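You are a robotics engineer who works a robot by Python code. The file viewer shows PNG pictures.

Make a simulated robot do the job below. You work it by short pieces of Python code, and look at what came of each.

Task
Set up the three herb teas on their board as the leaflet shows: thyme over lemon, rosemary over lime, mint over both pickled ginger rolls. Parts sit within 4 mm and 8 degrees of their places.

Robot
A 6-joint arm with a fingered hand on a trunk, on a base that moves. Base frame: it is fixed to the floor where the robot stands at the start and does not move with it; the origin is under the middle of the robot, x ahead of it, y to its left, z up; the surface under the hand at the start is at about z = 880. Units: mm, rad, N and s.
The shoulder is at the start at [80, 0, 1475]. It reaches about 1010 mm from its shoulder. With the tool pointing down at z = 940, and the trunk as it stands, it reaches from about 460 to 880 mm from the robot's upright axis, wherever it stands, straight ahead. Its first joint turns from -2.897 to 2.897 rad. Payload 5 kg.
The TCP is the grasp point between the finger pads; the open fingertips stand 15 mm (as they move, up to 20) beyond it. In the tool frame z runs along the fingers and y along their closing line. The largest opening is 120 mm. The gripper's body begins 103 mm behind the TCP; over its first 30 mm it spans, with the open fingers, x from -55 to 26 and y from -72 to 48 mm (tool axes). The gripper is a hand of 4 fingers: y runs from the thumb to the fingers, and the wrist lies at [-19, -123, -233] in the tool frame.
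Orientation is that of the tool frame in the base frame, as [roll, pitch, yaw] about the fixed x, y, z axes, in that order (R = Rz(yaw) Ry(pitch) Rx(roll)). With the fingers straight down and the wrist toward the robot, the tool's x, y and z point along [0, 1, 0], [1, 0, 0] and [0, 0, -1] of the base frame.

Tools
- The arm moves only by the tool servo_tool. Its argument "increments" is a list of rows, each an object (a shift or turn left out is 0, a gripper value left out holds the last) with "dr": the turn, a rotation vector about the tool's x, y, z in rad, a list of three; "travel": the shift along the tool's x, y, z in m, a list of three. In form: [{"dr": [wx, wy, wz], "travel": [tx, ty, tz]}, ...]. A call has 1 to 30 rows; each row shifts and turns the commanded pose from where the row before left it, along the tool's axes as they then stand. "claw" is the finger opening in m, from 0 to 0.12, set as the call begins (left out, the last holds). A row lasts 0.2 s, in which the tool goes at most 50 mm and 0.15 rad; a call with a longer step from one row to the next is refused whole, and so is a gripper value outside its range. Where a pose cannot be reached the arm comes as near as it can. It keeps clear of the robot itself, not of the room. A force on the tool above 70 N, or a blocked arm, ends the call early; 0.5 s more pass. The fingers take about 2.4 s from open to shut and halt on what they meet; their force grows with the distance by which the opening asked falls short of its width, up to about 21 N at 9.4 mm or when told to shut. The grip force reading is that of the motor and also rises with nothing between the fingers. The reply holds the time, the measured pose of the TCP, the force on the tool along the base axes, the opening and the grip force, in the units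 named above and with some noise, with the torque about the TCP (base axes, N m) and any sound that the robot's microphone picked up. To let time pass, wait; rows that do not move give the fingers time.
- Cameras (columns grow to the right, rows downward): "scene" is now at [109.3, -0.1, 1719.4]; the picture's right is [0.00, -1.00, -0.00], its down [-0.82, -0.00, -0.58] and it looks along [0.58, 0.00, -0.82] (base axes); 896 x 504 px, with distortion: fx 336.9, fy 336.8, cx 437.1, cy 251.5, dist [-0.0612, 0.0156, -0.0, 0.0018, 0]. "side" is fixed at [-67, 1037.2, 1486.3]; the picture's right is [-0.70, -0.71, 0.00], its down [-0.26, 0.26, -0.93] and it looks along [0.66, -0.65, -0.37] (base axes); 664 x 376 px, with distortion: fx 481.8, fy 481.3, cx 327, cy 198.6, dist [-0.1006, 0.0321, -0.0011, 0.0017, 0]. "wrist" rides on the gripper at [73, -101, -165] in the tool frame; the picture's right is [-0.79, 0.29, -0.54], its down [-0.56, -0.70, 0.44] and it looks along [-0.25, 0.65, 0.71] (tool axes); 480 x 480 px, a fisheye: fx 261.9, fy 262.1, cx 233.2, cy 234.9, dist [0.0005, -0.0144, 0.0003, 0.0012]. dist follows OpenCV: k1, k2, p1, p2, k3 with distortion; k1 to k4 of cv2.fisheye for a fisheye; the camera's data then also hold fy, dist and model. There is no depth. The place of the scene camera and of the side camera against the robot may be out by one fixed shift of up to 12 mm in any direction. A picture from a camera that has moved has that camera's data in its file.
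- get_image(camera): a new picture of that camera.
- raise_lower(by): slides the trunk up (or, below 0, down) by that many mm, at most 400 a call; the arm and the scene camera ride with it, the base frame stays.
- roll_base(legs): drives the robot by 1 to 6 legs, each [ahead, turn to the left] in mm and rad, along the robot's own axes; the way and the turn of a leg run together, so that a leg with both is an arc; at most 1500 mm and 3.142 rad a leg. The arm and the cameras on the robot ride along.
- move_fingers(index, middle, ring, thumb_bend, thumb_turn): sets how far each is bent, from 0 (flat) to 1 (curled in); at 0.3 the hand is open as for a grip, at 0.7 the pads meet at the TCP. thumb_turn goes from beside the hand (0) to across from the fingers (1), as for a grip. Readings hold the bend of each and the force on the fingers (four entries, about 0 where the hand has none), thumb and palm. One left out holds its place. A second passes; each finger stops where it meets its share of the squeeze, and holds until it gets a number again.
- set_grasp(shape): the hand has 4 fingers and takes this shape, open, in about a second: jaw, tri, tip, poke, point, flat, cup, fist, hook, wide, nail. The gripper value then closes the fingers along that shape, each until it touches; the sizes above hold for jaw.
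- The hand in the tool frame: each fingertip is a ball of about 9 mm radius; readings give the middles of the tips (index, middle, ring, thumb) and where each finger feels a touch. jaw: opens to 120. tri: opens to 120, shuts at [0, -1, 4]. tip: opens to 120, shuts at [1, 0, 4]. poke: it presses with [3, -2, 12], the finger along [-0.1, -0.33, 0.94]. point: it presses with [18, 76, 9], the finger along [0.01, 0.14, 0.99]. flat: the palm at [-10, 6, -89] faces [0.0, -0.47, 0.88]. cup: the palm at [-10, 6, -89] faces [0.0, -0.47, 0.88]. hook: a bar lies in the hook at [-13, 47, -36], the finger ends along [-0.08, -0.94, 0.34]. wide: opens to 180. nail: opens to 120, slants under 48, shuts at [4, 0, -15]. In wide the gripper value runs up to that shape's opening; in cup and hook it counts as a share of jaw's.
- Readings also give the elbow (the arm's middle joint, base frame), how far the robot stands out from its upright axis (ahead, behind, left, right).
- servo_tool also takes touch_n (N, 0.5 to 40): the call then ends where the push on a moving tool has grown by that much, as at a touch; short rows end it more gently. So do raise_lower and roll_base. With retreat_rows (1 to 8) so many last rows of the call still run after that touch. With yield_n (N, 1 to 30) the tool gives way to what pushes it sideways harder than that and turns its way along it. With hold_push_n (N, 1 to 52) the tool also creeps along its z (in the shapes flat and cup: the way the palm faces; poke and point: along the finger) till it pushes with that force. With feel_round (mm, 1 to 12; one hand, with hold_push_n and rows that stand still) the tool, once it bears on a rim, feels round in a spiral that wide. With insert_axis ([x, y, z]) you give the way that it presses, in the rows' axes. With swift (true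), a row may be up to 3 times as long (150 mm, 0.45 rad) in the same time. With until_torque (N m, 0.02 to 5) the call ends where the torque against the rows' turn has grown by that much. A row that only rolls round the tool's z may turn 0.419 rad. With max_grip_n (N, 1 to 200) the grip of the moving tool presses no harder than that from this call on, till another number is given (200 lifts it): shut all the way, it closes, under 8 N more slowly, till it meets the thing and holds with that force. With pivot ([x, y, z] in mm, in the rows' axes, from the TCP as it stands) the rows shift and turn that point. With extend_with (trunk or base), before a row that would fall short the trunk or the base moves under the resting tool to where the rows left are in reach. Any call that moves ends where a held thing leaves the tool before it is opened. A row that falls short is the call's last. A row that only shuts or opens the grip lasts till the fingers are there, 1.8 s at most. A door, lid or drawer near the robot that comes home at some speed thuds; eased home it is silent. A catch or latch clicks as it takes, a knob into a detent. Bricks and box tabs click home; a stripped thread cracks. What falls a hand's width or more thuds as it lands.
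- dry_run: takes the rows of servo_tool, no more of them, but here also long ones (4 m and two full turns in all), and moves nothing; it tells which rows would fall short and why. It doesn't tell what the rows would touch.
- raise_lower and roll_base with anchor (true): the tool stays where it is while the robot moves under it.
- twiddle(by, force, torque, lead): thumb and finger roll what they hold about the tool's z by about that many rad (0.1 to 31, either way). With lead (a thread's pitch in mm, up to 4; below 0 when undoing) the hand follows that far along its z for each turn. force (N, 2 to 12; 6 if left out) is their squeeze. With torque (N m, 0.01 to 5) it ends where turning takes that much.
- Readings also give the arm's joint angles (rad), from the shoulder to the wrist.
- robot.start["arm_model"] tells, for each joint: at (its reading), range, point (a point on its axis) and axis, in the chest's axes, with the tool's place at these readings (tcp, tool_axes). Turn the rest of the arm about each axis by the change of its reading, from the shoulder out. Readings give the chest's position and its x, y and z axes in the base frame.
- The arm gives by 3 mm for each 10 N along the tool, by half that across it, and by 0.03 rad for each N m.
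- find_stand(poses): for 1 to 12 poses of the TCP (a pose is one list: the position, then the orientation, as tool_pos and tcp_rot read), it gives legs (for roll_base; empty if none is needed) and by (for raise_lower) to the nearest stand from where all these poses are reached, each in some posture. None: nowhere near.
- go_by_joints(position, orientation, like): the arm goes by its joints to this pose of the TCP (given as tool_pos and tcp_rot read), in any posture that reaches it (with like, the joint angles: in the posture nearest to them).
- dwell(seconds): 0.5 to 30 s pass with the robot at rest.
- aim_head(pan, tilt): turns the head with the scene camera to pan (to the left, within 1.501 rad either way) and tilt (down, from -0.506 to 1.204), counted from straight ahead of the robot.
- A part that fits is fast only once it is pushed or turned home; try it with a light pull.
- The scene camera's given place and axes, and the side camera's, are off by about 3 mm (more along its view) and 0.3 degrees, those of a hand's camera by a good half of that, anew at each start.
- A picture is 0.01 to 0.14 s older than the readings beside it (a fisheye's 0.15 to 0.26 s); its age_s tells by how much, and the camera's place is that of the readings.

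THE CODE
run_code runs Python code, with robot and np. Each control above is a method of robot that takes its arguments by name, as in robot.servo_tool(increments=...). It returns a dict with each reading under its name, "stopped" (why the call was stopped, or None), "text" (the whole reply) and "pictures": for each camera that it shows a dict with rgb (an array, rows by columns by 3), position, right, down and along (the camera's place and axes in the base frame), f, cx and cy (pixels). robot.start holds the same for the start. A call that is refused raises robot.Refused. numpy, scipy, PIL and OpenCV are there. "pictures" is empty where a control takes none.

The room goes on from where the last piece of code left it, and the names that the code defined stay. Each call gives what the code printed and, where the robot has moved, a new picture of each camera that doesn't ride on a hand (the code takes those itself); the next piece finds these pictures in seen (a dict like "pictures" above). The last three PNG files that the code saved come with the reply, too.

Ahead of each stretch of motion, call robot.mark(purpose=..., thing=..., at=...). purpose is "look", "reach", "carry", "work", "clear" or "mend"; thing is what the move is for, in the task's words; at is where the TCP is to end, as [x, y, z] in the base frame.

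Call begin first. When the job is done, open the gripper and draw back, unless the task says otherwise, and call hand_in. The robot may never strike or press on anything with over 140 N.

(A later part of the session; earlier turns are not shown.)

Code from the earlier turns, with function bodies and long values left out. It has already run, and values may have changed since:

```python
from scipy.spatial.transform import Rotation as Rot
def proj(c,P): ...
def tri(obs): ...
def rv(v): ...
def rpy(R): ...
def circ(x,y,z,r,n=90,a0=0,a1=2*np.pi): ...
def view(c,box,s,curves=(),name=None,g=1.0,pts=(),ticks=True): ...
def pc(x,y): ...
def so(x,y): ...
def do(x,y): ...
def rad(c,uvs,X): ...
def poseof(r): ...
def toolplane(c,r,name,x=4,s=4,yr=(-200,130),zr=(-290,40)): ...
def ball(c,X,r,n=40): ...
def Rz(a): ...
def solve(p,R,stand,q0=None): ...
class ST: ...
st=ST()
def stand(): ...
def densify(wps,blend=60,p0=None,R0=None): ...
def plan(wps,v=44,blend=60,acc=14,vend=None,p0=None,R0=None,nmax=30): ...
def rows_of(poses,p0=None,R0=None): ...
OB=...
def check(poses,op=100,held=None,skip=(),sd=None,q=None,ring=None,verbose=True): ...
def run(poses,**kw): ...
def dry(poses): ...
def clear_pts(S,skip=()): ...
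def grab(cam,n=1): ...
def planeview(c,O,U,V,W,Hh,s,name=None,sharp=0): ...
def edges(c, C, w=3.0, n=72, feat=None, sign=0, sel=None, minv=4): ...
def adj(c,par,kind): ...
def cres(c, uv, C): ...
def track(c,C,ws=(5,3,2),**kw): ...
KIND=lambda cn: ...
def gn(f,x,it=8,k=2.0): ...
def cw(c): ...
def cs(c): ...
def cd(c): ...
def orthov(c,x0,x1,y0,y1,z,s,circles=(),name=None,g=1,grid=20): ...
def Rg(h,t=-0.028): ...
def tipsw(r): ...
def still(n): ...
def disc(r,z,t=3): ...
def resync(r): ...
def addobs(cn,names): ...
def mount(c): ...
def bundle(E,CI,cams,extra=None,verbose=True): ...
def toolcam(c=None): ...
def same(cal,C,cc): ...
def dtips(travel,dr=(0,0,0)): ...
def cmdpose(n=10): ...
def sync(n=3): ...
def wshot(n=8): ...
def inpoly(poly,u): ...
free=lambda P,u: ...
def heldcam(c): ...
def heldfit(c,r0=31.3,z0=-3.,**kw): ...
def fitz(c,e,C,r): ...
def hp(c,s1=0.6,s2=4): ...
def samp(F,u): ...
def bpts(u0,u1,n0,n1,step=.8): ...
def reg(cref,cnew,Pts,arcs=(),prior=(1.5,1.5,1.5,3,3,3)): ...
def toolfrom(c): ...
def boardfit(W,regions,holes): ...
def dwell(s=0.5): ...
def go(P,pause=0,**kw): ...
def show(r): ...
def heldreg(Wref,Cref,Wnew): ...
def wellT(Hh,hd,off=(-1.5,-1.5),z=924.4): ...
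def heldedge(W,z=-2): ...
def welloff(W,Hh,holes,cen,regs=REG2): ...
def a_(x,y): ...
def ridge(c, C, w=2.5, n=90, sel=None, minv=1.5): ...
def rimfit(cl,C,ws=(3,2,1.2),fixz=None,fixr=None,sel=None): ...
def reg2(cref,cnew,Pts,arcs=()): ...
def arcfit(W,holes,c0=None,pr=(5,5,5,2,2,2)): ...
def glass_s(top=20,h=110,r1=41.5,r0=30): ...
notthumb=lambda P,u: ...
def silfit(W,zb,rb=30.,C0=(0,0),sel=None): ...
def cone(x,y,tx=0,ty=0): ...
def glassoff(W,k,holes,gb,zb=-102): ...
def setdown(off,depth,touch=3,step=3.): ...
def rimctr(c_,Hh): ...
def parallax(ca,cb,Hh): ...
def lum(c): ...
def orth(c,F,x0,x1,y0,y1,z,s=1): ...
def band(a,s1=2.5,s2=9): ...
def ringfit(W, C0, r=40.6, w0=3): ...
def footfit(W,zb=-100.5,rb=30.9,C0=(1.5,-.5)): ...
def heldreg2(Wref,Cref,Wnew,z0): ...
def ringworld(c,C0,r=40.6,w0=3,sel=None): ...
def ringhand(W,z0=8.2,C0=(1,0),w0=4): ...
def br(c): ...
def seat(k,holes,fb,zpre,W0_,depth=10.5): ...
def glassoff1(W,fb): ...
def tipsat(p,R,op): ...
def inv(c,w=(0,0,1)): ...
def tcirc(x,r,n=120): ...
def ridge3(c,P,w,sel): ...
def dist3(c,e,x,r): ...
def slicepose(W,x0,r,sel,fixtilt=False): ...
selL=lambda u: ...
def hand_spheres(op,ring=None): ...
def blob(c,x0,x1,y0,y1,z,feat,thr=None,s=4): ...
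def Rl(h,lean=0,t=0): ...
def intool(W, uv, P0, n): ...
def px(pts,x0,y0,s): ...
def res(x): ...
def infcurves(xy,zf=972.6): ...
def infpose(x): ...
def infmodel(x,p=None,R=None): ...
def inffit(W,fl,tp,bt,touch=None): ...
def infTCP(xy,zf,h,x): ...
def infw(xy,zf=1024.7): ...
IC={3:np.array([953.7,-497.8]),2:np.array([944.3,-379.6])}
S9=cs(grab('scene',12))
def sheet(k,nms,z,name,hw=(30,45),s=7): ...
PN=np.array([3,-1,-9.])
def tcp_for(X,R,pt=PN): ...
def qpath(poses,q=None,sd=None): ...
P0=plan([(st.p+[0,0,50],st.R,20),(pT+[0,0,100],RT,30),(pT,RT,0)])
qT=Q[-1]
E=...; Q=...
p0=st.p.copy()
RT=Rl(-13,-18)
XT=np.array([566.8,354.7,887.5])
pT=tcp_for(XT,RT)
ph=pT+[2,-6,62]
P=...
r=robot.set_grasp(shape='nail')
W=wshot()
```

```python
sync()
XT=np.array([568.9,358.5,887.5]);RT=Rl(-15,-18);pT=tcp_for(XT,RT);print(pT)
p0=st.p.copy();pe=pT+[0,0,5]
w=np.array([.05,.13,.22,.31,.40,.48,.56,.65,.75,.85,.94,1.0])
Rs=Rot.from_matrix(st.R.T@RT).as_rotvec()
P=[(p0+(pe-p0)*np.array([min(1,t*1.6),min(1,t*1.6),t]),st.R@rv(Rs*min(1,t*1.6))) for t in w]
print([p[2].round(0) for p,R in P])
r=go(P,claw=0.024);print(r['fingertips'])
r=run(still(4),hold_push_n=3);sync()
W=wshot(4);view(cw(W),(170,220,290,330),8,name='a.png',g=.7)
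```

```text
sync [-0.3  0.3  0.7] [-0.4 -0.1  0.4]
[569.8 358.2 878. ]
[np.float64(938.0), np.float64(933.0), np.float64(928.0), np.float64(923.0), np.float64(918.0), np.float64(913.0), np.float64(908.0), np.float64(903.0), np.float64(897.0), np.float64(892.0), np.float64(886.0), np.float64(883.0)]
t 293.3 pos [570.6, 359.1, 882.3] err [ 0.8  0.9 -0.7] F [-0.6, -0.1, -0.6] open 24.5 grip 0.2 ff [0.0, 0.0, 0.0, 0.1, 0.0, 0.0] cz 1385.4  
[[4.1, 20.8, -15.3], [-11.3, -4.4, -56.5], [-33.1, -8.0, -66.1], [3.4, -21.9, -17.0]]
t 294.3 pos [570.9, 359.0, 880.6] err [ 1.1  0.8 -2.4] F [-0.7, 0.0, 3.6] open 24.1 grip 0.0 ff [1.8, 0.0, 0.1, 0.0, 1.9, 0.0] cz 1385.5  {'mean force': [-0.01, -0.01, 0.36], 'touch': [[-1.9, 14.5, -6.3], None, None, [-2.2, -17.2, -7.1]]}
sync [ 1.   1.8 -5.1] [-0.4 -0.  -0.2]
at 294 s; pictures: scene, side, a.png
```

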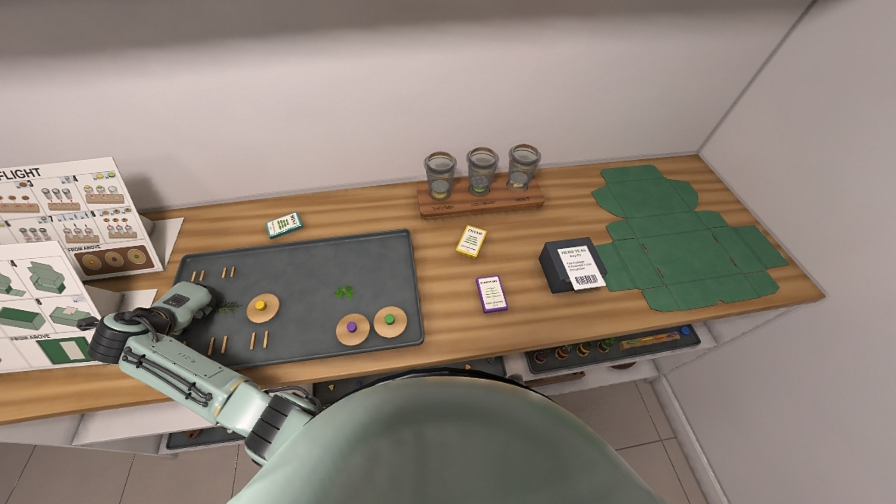

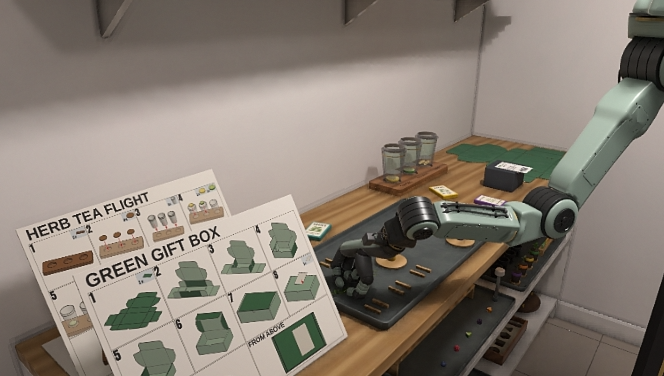

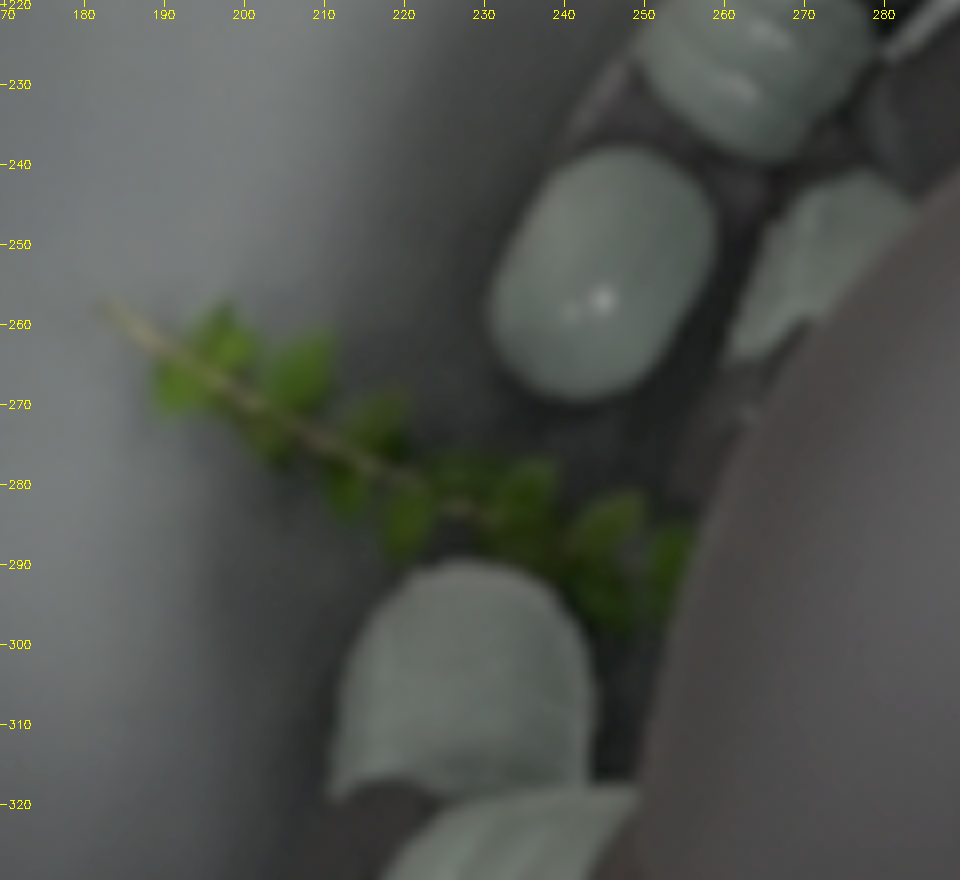

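```python
r=run(still(7),hold_push_n=3,claw=0.0,max_grip_n=5);sync()
print(r['fingertips'],r['finger forces'])
W=wshot(4);WT2=W;view(cw(W),(170,220,290,330),8,name='a.png',g=.7)
```

```text
t 296.2 pos [571.4, 359.3, 880.1] err [ 0.5 -0.6  2.2] F [-0.3, -0.6, 3.6] open 3.6 grip 5.2 ff [5.3, 0.0, 0.0, 0.0, 8.2, 0.0] cz 1385.5  {'mean force': [-0.44, -0.08, 3.07], 'touch': [[4.1, 2.4, -10.8], None, None, [3.1, -8.4, -8.6]]}
sync [-0.5 -0.2  1. ] [-0.   0.1 -0.1]
[[5.3, 7.7, -15.0], [-11.1, -4.1, -62.2], [-32.7, -7.2, -71.7], [3.4, -14.7, -16.9]] [5.3, 0.0, 0.0, 0.0, 8.2, 0.0]
at 296 s; pictures: scene, side, a.png
```

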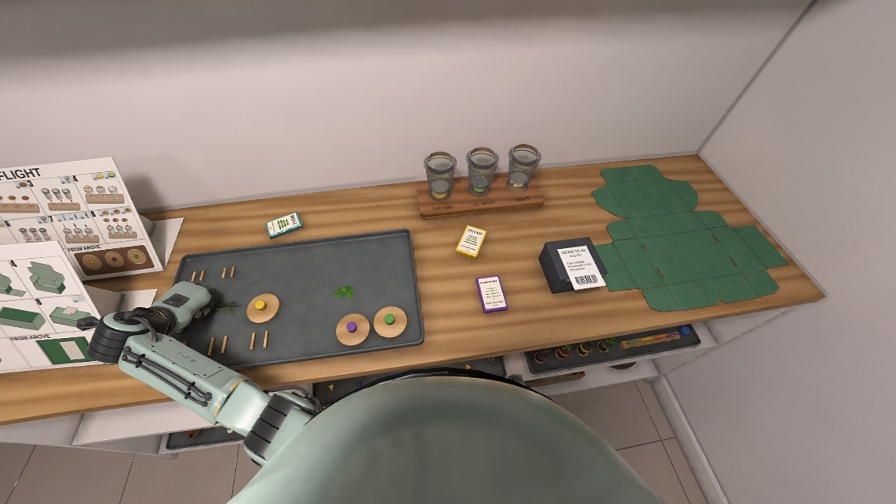

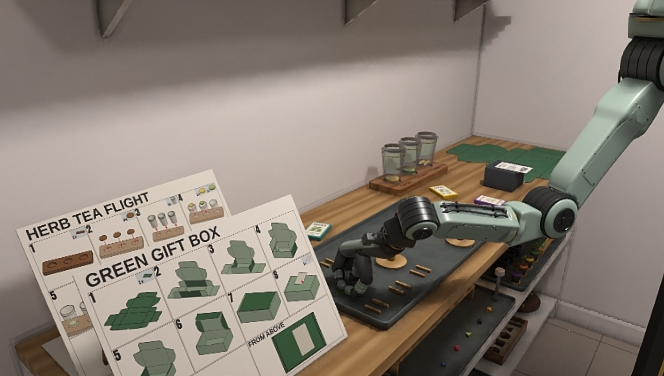

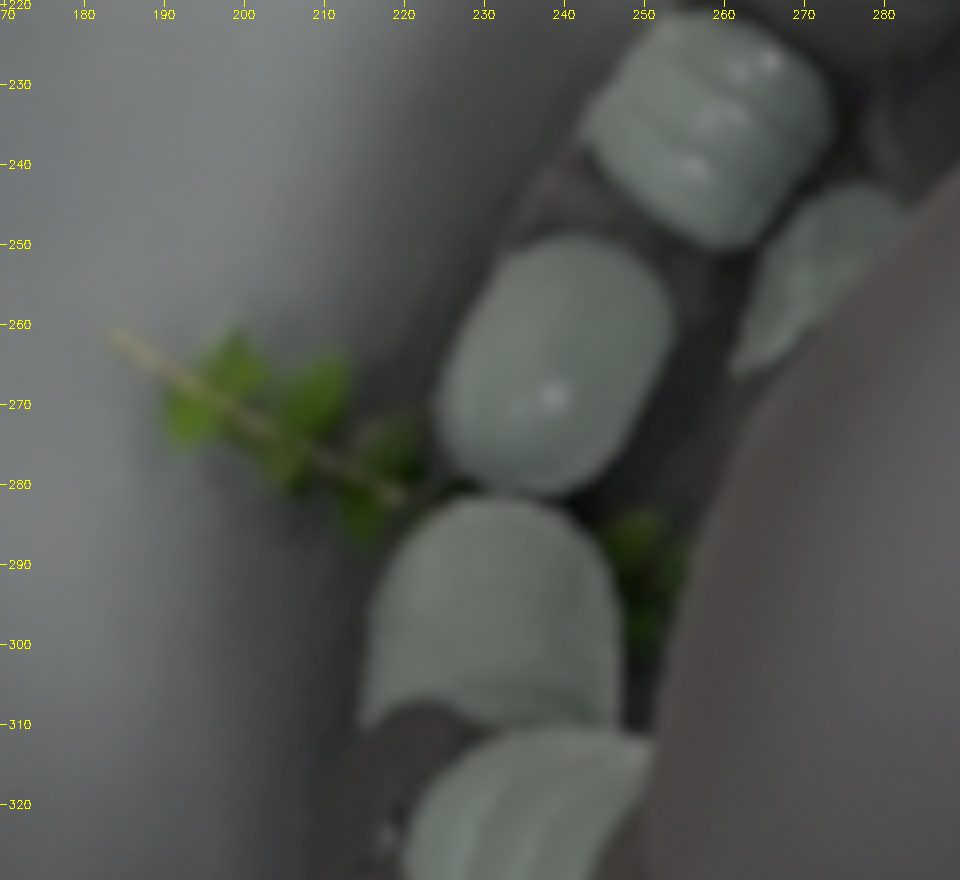

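```python
robot.mark(purpose='carry',thing='thyme sprig',at=[928,-262,1050])
p0=st.p.copy()
r=go(plan([(p0+[0,0,26],st.R,0)],v=8,acc=4,vend=8));print(r['fingertips'])
W=wshot(6);WT3=W;view(cw(W),(170,220,290,330),8,name='a.png',g=.7)
D9=cd(grab('side',12));u=proj(D9,st.p);view(D9,(u[0]-30,u[1]-35,u[0]+30,u[1]+20),12,name='b.png',g=.7)
```

```text
t 297.7 pos [569.9, 359.7, 905.0] err [-0.5 -0.   0.1] F [-1.0, -0.5, -0.8] open 1.9 grip 2.6 ff [2.7, 0.0, 0.0, 0.0, 3.5, 0.0] cz 1385.4  {'touch': [[4.1, 1.2, -7.5], None, None, [2.1, -8.3, -9.3]]}
[[5.3, 8.0, -14.3], [-11.1, -3.5, -63.7], [-33.1, -7.2, -73.5], [3.3, -14.1, -17.6]]
at 298 s; pictures: scene, side, a.png, b.png
```

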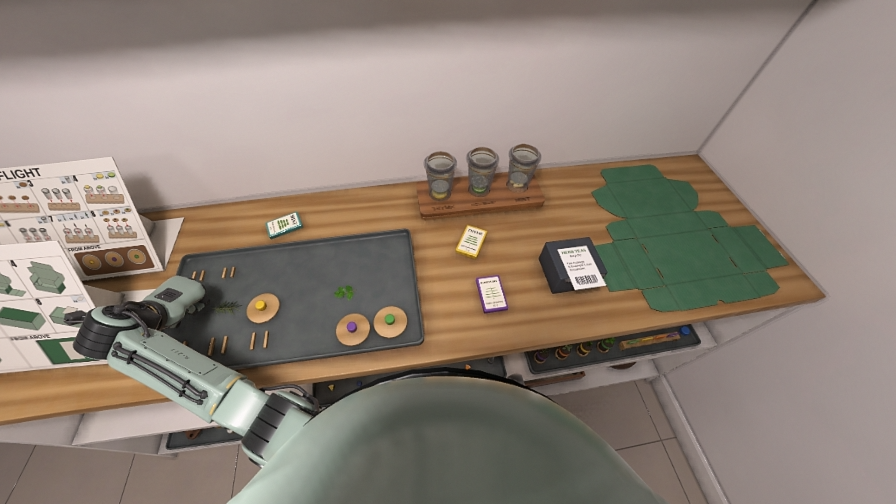

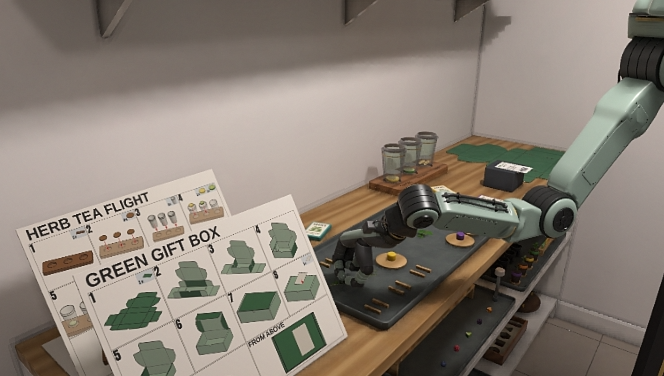

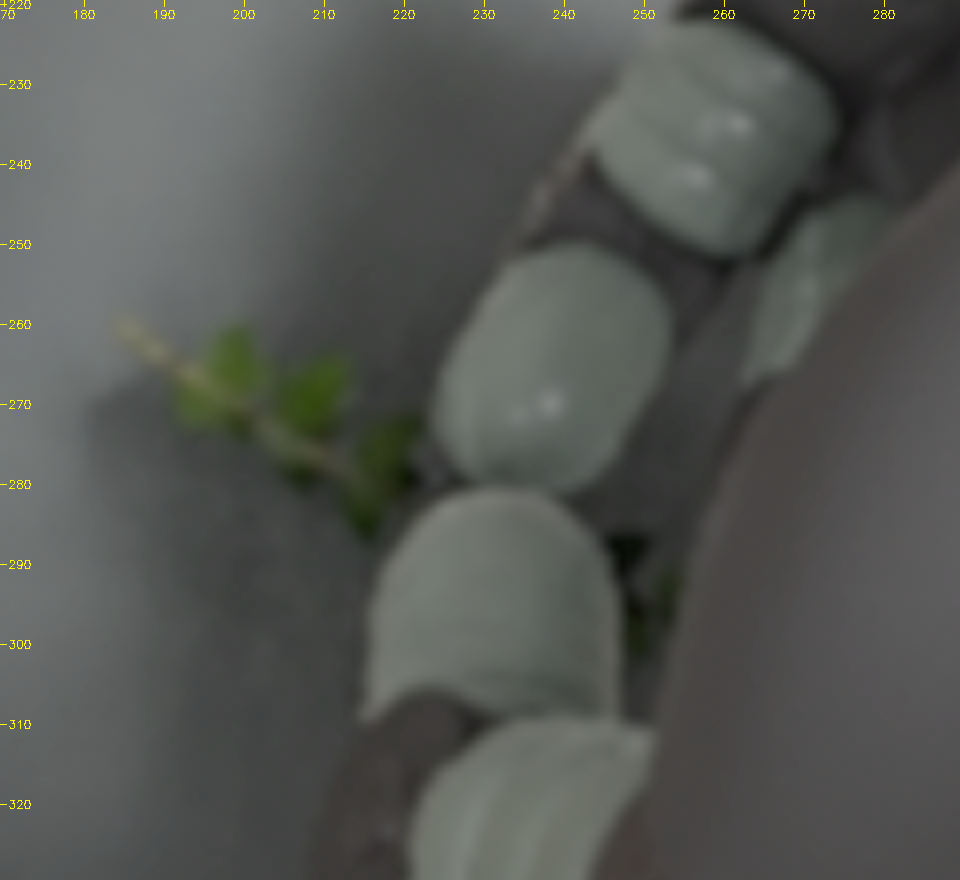

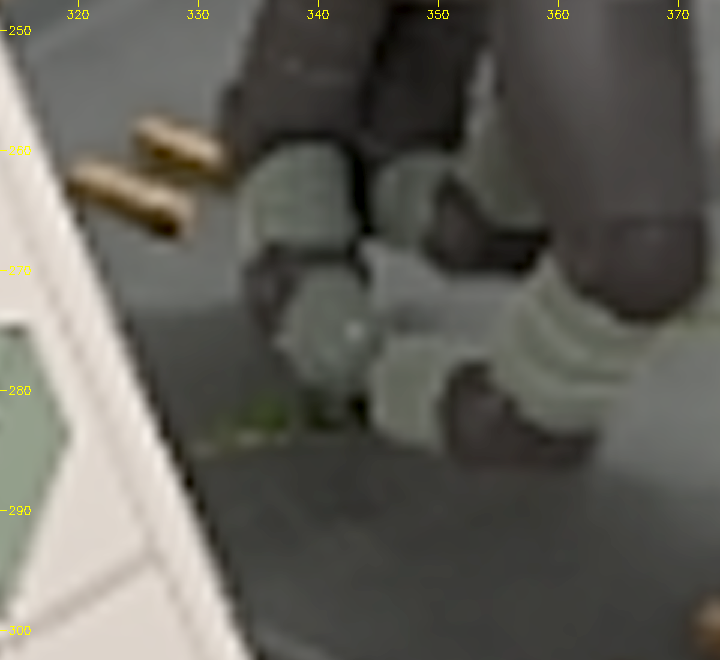

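```python
n_=st.R.T@np.array([0,0,1.]);PP=np.array([3.1,-3.5,-8.4])
E=intool(W,[[184,260],[213,278],[254,296]],PP,n_);print(E)
Xe,err=tri([(cw(W),np.array([[184,260.]])),(D9,np.array([[329.5,284.8]]))]);print(Xe,err,(Xe-toolfrom(cw(W))[0])@st.R)
def upright(ax,h,lean):
    R=Rl(h,lean);v=R@ax/np.linalg.norm(ax);w=np.cross(v,[0,0,-1.]);return rv(w/np.linalg.norm(w)*np.arccos(-v[2]))@R
axT=E[0]-PP;axT/=np.linalg.norm(axT);print(axT)
RR=upright(axT,30,72);print(np.rad2deg(Rot.from_matrix(RR@Rl(30,72).T).magnitude()))
def sprig_s(PP,ax,a=-20,b=45,r=6): return np.array([np.r_[PP+ax*t,r] for t in np.linspace(a,b,6)])
pr=np.r_[IC[1],1092]-RR@PP;print(pr)
P=plan([(p0+[10,-20,95],Rl(-11,-10),45),(np.array([770,40,1095]),Rl(12,35),90),(pr+[-25,40,10],upright(axT,29,70),25),(pr,RR,0)],v=36,acc=9,vend=6)
check(P,4,held=sprig_s(PP,axT));print([p.round(0) for p,R in P]);print(qpath(P)[0].round(2)[::3])
```

```text
[[ 40.8   1.7   3.8]
 [ 16.4  -2.5  -4.1]
 [-15.8  -3.1 -14.5]]
[582.2 397.8 914.2] [0.4, 0.4] [40.6  1.5  4. ]
[0.9 0.1 0.3]
7.472721353954189
[ 935.8 -268.6 1091.9]
27 rows; ik err 0.0 q4 1.31..1.65 q6 -1.81..-1.01 q2min 0.54 dqmax 0.14 | near: {'held-G1': (6, 26)}
[array([572., 357., 913.]), array([574., 353., 930.]), array([579., 344., 954.]), array([591., 323., 979.]), array([608., 296., 992.]), array([ 626.,  268., 1003.]), array([ 643.,  240., 1014.]), array([ 661.,  212., 1025.]), array([ 679.,  184., 1037.]), array([ 696.,  156., 1048.]), array([ 714.,  128., 1059.]), array([ 732.,  100., 1071.]), array([ 749.,   72., 1081.]), array([ 767.,   43., 1089.]), array([ 784.,   13., 1094.]), array([ 800.,  -18., 1096.]), array([ 816.,  -49., 1097.]), array([ 833.,  -80., 1098.]), array([ 849., -110., 1099.]), array([ 865., -141., 1100.]), array([ 881., -172., 1100.]), array([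 897., -202., 1101.]), array([ 910., -226., 1101.]), array([ 920., -244., 1098.]), array([ 929., -257., 1095.]), array([ 934., -265., 1093.]), array([ 936., -269., 1092.])]
[[-1.2  0.6  0.   1.3 -0.6 -1.5  1.4]
 [-1.1  0.6  0.   1.4 -0.6 -1.7  1.1]
 [-1.   0.7  0.   1.5 -0.6 -1.8  0.7]
 [-0.9  0.7  0.   1.6 -0.7 -1.8  0.4]
 [-0.8  0.7  0.   1.6 -0.8 -1.8  0. ]
 [-0.6  0.7  0.   1.6 -0.8 -1.7 -0.3]
 [-0.5  0.6  0.   1.6 -0.8 -1.4 -0.6]
 [-0.3  0.6  0.   1.6 -0.7 -1.2 -0.8]
 [-0.2  0.6  0.   1.6 -0.7 -1.  -0.9]]
at 298 s; pictures: none, as the robot has not moved
```

```python
for z in(1046,1048,1050,1052):
    check([(np.r_[IC[1],z]-RR@PP,RR)],24,q=qpath(P)[0][-1])
pr=np.r_[IC[1],1050]-RR@PP
P=plan([(p0+[10,-20,95],Rl(-11,-10),45),(np.array([770,40,1095]),Rl(12,35),90),(pr+[0,0,56],RR,25),(pr,RR,0)],v=36,acc=9,vend=5)
check(P,4);check(P[:-5],4,held=sprig_s(PP,axT,b=40));print([p.round(0) for p,R in P][-10:])
```

```text
1 rows; ik err 0.0 q4 1.47..1.47 q6 -0.93..-0.93 q2min 0.52 dqmax 0.00 | near: {'hand-G1': (1, 0)}
1 rows; ik err 0.0 q4 1.47..1.47 q6 -0.93..-0.93 q2min 0.52 dqmax 0.00 | near: {'hand-G1': (3, 0)}
1 rows; ik err 0.0 q4 1.47..1.47 q6 -0.93..-0.93 q2min 0.52 dqmax 0.00 | near: {'hand-G1': (5, 0)}
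1 rows; ik err 0.0 q4 1.48..1.48 q6 -0.94..-0.94 q2min 0.52 dqmax 0.00 | near: {'hand-G1': (7, 0)}
29 rows; ik err 0.0 q4 1.31..1.65 q6 -1.81..-0.93 q2min 0.52 dqmax 0.14 | near: {'hand-G1': (6, 28)}
24 rows; ik err 0.0 q4 1.31..1.65 q6 -1.81..-1.09 q2min 0.57 dqmax 0.14 | near: {'held-G1': (25, 23)}
[array([ 866., -139., 1101.]), array([ 882., -169., 1102.]), array([ 899., -200., 1103.]), array([ 914., -228., 1104.]), array([ 927., -253., 1105.]), array([ 935., -267., 1092.]), array([ 936., -269., 1075.]), array([ 936., -269., 1061.]), array([ 936., -269., 1053.]), array([ 936., -269., 1050.])]
at 298 s; pictures: none, as the robot has not moved
```

```python
r=go(P,pause=1);print(r['fingertips'])
W=wshot(6);WT4=W
p_,R_=toolfrom(cw(W))
line=np.array([p_+R_@(PP+axT*t) for t in np.linspace(-18,40,30)])
view(cw(W),(110,190,310,370),5.5,curves=infw(IC[1],1023.5)[1:]+[line],name='a.png',g=.7)
D9=cd(grab('side',12));u=proj(D9,np.r_[IC[1],1010]);view(D9,(u[0]-40,u[1]-40,u[0]+40,u[1]+35),10,name='b.png',g=.8)
```

```text
t 303.8 pos [936.4, -266.1, 1049.8] err [ 0.6  2.5 -0.1] F [0.7, 0.2, 1.2] open 0.9 grip 3.4 ff [3.7, 0.0, 0.1, 0.0, 5.8, 0.0] cz 1385.4  {'touch': [[4.9, 1.2, -7.2], None, None, [3.4, -6.7, -8.0]]}
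[[4.6, 6.7, -13.9], [-11.1, -3.5, -63.7], [-33.2, -6.5, -71.6], [3.3, -14.1, -17.6]]
at 304 s; pictures: scene, side, a.png, b.png
```

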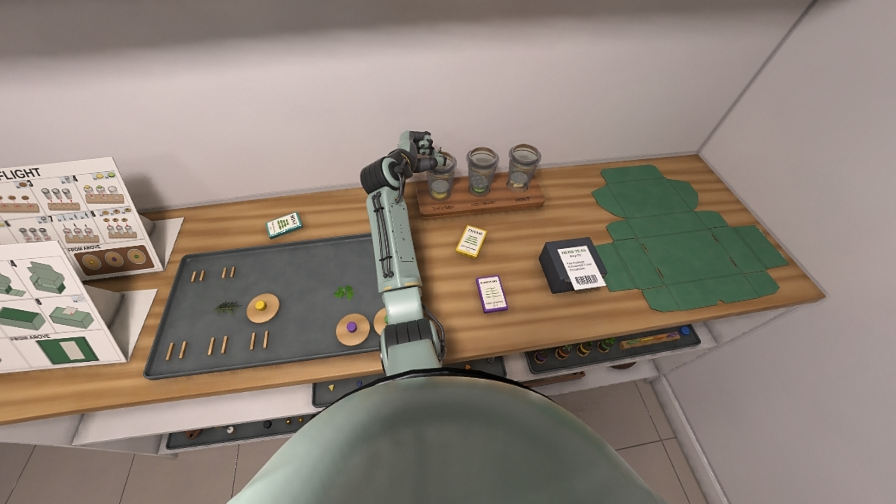

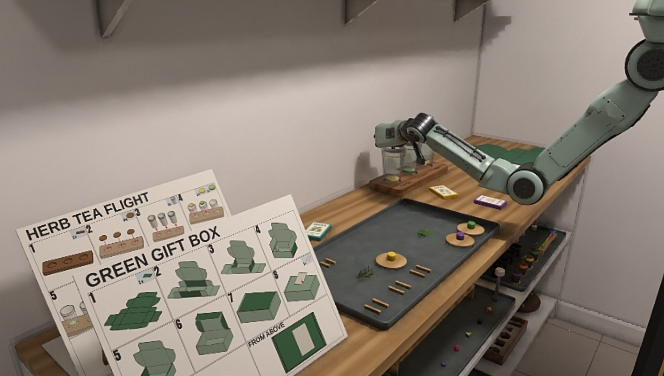

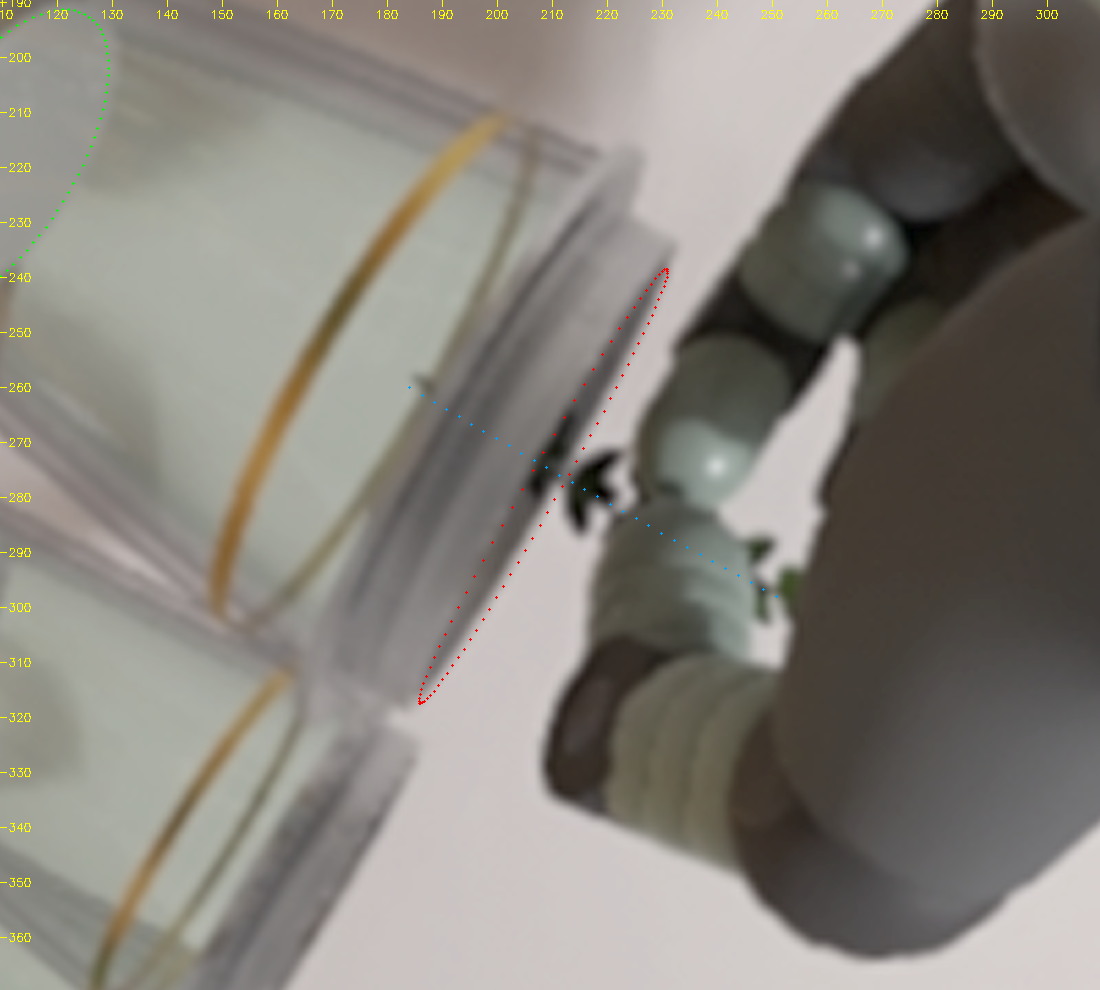

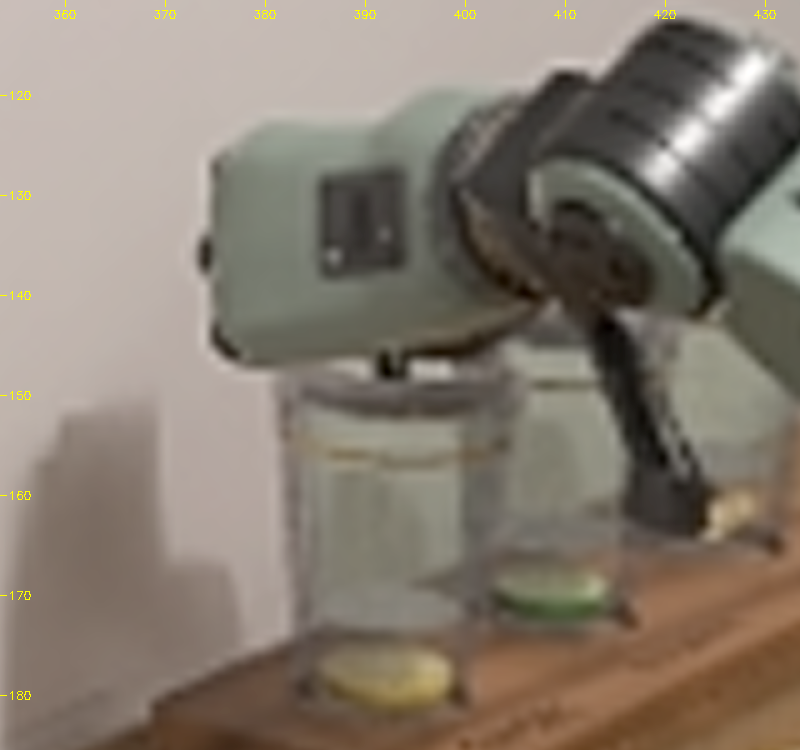

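```python
robot.mark(purpose='clear',thing='thyme sprig',at=list(st.p+[-10,10,40]))
r=run(still(3),claw=0.024);dwell()
W=wshot(6);WT5=W
view(cw(W),(20,120,280,360),4.2,name='a.png',g=.8)
S9=cs(grab('scene',10));u=proj(S9,np.r_[IC[1],980]);view(S9,(u[0]-35,u[1]-35,u[0]+35,u[1]+35),10,name='b.png')
```

```text
t 305.6 pos [936.3, -266.0, 1050.2] err [0.5 2.6 0.3] F [-0.1, -0.3, -0.3] open 24.0 grip 0.1 ff [0.1, 0.0, 0.1, 0.1, 0.1, 0.1] cz 1385.4  {'mean force': [0.07, 0.07, -0.16]}
at 306 s; pictures: scene, side, a.png, b.png
```

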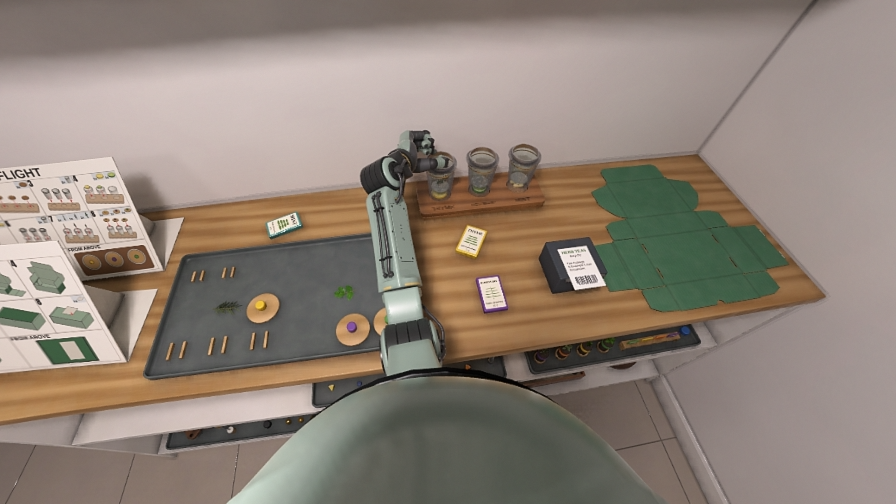

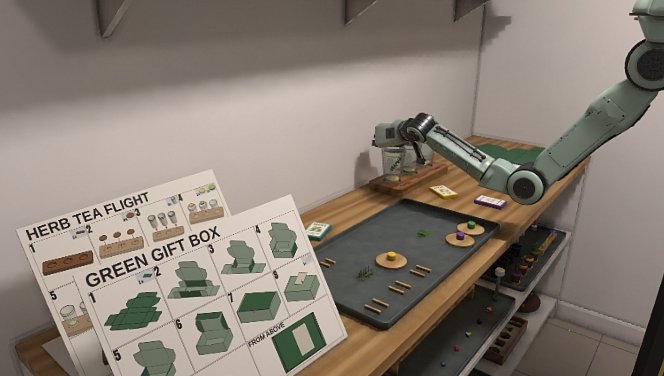

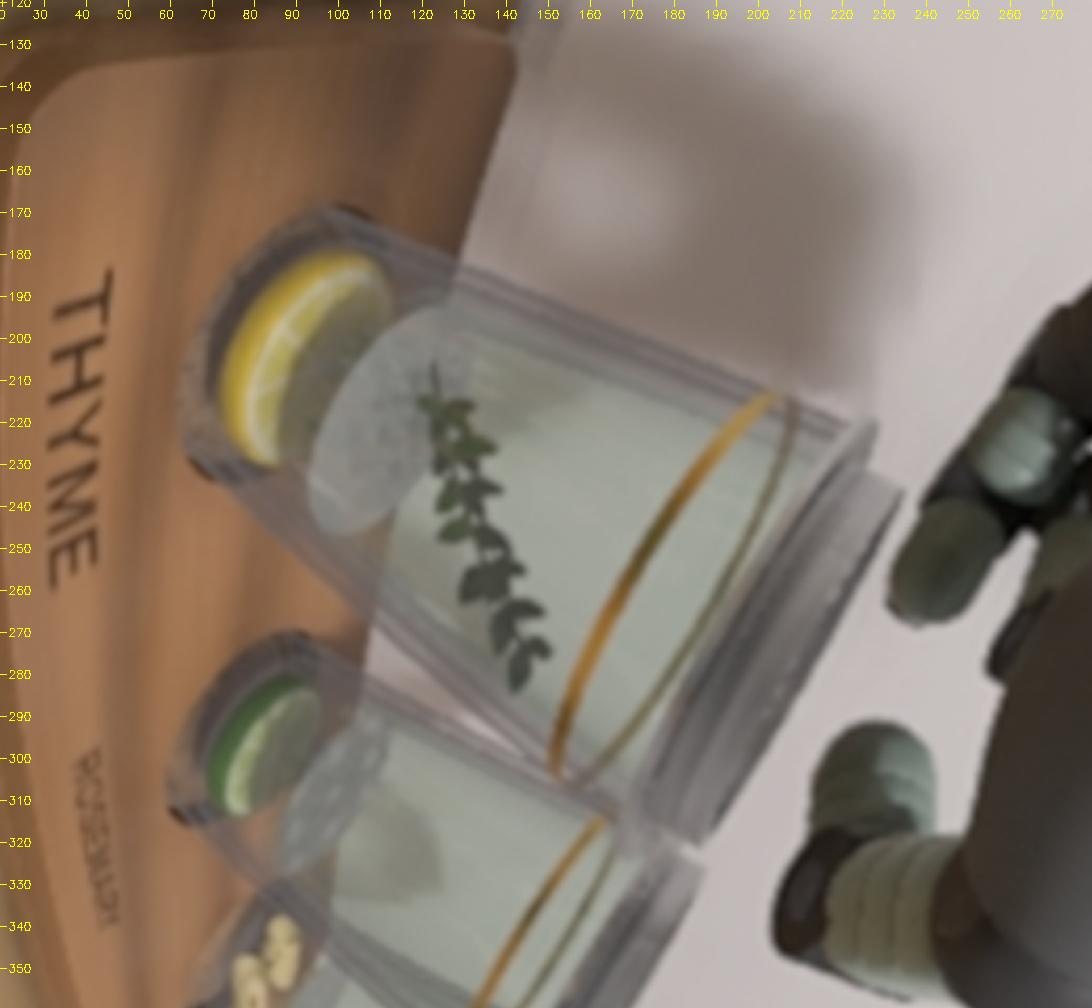

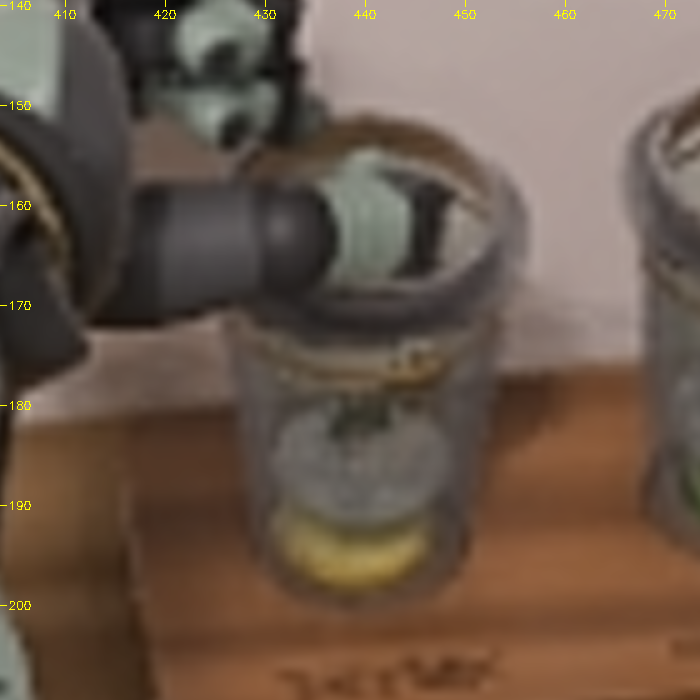

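```python
OB['lidY']=(581,182,40,894.5);OB['knobY']=(581,182,12,911.5);OB['lidP']=(519,-44,40,894.5);OB['knobP']=(519,-44,12,911.5);OB['lidG']=(535,-130,40,894.5);OB['knobG']=(535,-130,12,911.5)
p0=st.p.copy();R0_=st.R.copy()
RT=Rl(1.5,-14);XR=np.array([583.3,266,887.5]);pT=tcp_for(XR,RT);print(pT)
ph=pT+[0,0,24]
P=plan([(p0+[-14,14,26],R0_,20),(np.array([760,20,1050]),Rl(15,30),90),(ph+[8,-10,50],Rl(2,-12),35),(ph,RT,0)],v=44,acc=12,vend=7)
q=check(P,42);print([p.round(0) for p,R in P]);check([(pT+[0,0,2],RT)],42,q=q)
```

```text
[584.3 265.3 878. ]
21 rows; ik err 0.0 q4 1.51..1.76 q6 -1.74..-0.96 q2min 0.35 dqmax 0.14 | near: {'hand-G1': (13, 0), 'hand-lidY': (29, 20), 'hand-knobY': (27, 20), 'hand-top': (25, 20)}
[array([ 931., -264., 1059.]), array([ 920., -250., 1073.]), array([ 902., -221., 1073.]), array([ 881., -185., 1069.]), array([ 860., -149., 1066.]), array([ 838., -113., 1063.]), array([ 817.,  -77., 1059.]), array([ 796.,  -41., 1056.]), array([ 774.,   -5., 1051.]), array([ 752.,   29., 1043.]), array([ 729.,   63., 1032.]), array([ 706.,   95., 1019.]), array([ 683.,  128., 1005.]), array([660., 160., 992.]), array([637., 192., 978.]), array([616., 222., 966.]), array([600., 245., 954.]), array([590., 257., 935.]), array([587., 262., 918.]), array([585., 264., 907.]), array([584., 265., 902.])]
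1 rows; ik err 0.0 q4 1.61..1.61 q6 -1.37..-1.37 q2min 0.34 dqmax 0.00 | near: {'hand-lidY': (7, 0), 'hand-knobY': (19, 0), 'hand-top': (3, 0)}
at 306 s; pictures: none, as the robot has not moved
```

```python
robot.mark(purpose='reach',thing='rosemary sprig',at=list(pT))
r=go(P,pause=1,claw=0.042);print(r['fingertips'])
W=wshot();WR=W
orthov(cw(W),550,615,225,320,888,10,circles=[(*XR[:2],1.5)],grid=10,name='a.png',g=.6)
print(toolfrom(cw(W))[0],st.p)
```

```text
t 310.6 pos [581.9, 264.5, 901.2] err [-2.4 -0.8 -0.8] F [-0.5, -0.3, 0.0] open 41.6 grip 0.0 ff [0.0, 0.1, 0.0, 0.1, 0.1, 0.1] cz 1385.4  
[[2.7, 29.5, -14.8], [-10.5, -3.3, -54.5], [-33.2, -8.0, -65.1], [2.9, -31.4, -16.3]]
[583.1 264.9 901.9] [584.3 265.3 902. ]
at 311 s; pictures: scene, side, a.png
```

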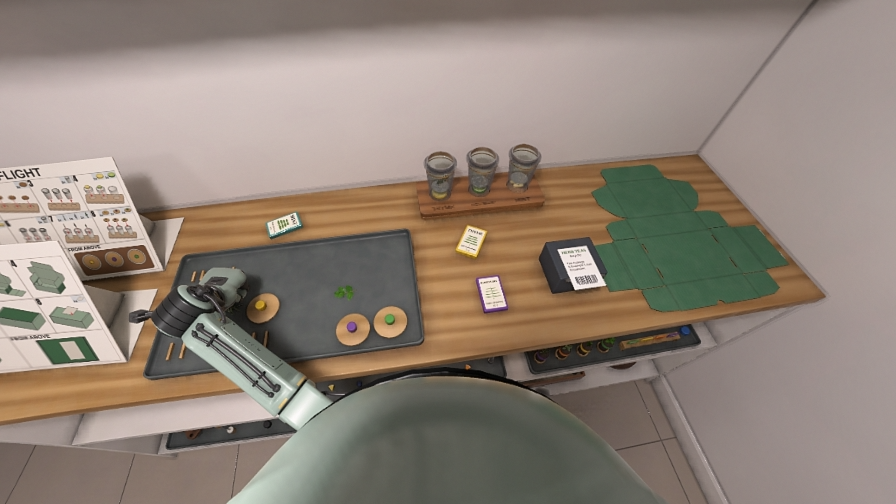

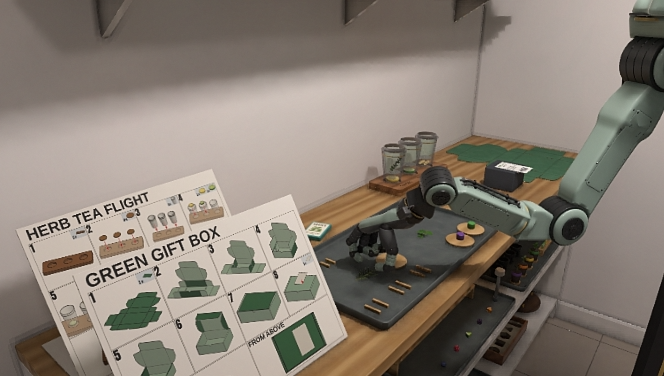

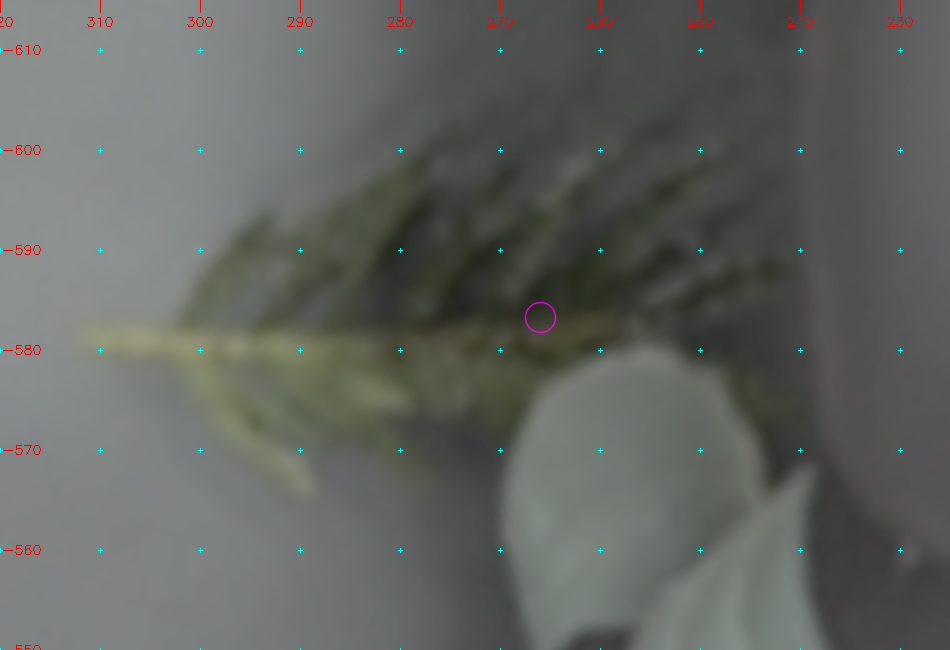

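```python
r=go(plan([(pT+[0,0,4.5],RT,0)],v=9,acc=7,vend=3))
r=run(still(4),hold_push_n=3);sync()
r=run(still(7),hold_push_n=3,claw=0.0,max_grip_n=5);sync()
print(r['fingertips'],r['finger forces'])
W=wshot(4);WR2=W;view(cw(W),(160,220,290,330),8,name='a.png',g=.6)
```

```text
t 311.9 pos [583.4, 264.5, 882.2] err [-0.9 -0.8 -0.3] F [-0.2, 0.7, -0.5] open 41.6 grip 0.0 ff [0.0, 0.0, 0.1, 0.0, 0.0, 0.0] cz 1385.4  
t 312.8 pos [584.8, 264.7, 879.2] err [ 0.5 -0.6 -3.3] F [1.4, 0.2, 3.0] open 42.4 grip 0.0 ff [2.0, 0.1, 0.1, 0.0, 1.1, 0.0] cz 1385.5  {'mean force': [0.16, -0.15, 0.84], 'touch': [[-2.1, 23.9, -7.0], None, None, [-3.1, -33.6, -7.0]]}
sync [-0.6  0.6 -4.4] [-0.4  0.5 -0.1]
t 314.7 pos [584.7, 264.8, 878.8] err [ 1.  -1.1  0.7] F [-1.6, 0.0, 2.5] open 19.2 grip 5.0 ff [7.5, 0.1, 0.1, 0.1, 5.9, 0.0] cz 1385.5  {'mean force': [-0.29, -0.12, 3.09], 'touch': [[0.5, 11.0, -8.4], None, None, [1.4, -14.5, -16.5]]}
sync [-0.2 -0.   0.1] [ 0.1 -0.  -0. ]
[[5.7, 18.0, -15.5], [-11.4, -5.0, -61.2], [-32.8, -7.9, -71.0], [3.7, -20.4, -16.6]] [7.5, 0.1, 0.1, 0.1, 5.9, 0.0]
at 315 s; pictures: scene, side, a.png
```

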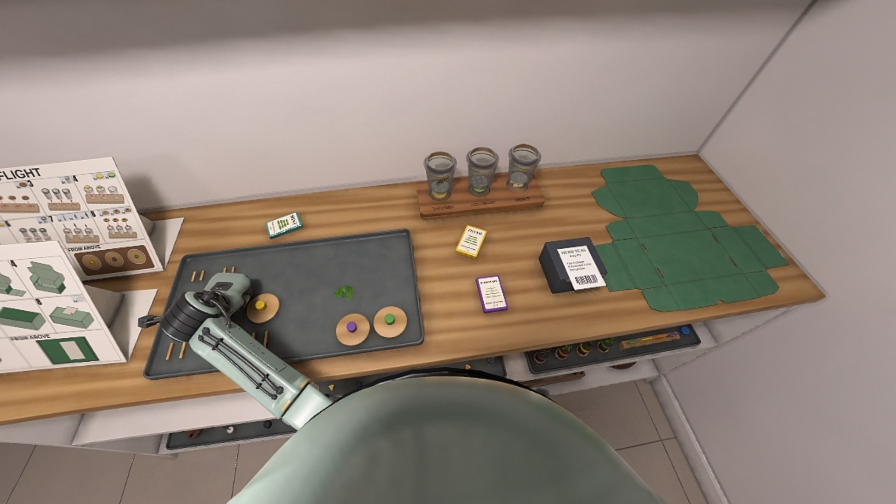

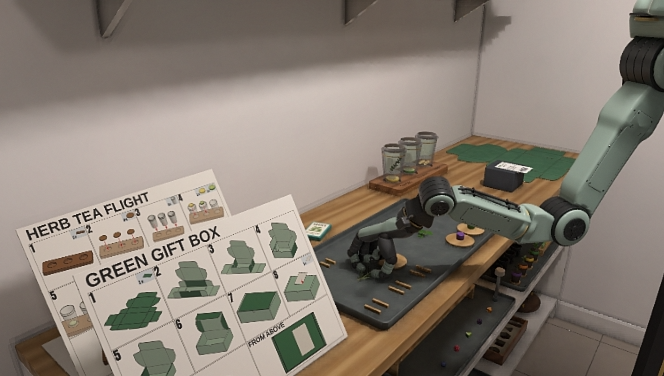

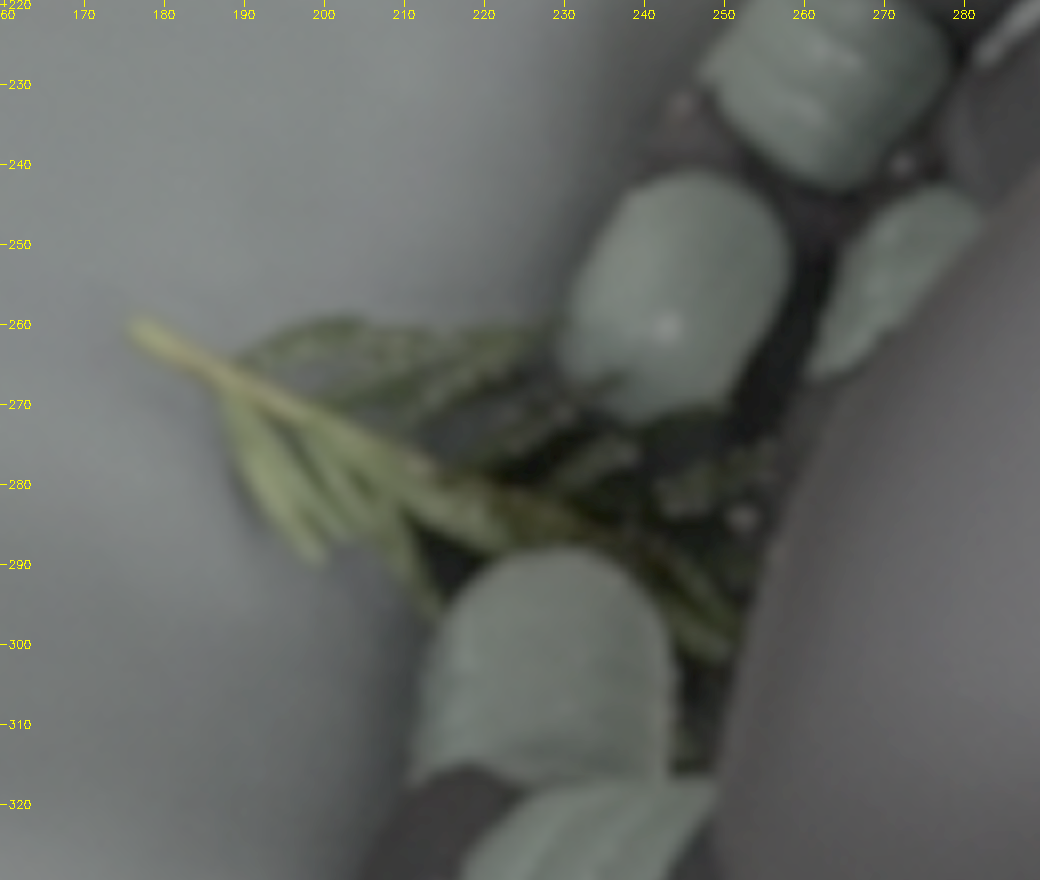

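```python
robot.mark(purpose='carry',thing='rosemary sprig',at=[944,-380,1050])
p0=st.p.copy()
r=go(plan([(p0+[0,0,26],st.R,0)],v=8,acc=4,vend=8));print(r['fingertips'])
W=wshot(6);WR3=W;view(cw(W),(160,220,290,330),8,name='a.png',g=.6)
D9=cd(grab('side',12));u=proj(D9,st.p);view(D9,(u[0]-30,u[1]-35,u[0]+30,u[1]+20),12,name='b.png',g=.7)
```

```text
t 316.2 pos [584.3, 265.9, 904.7] err [0.8 0.  0.5] F [0.2, -1.1, -0.4] open 18.5 grip 3.1 ff [2.8, 0.0, 0.0, 0.1, 2.9, 0.0] cz 1385.4  {'touch': [[0.8, 11.3, -7.6], None, None, [2.2, -14.1, -16.7]]}
[[3.7, 16.7, -13.8], [-11.0, -3.5, -63.9], [-32.8, -6.8, -72.9], [3.2, -21.0, -16.5]]
at 316 s; pictures: scene, side, a.png, b.png
```

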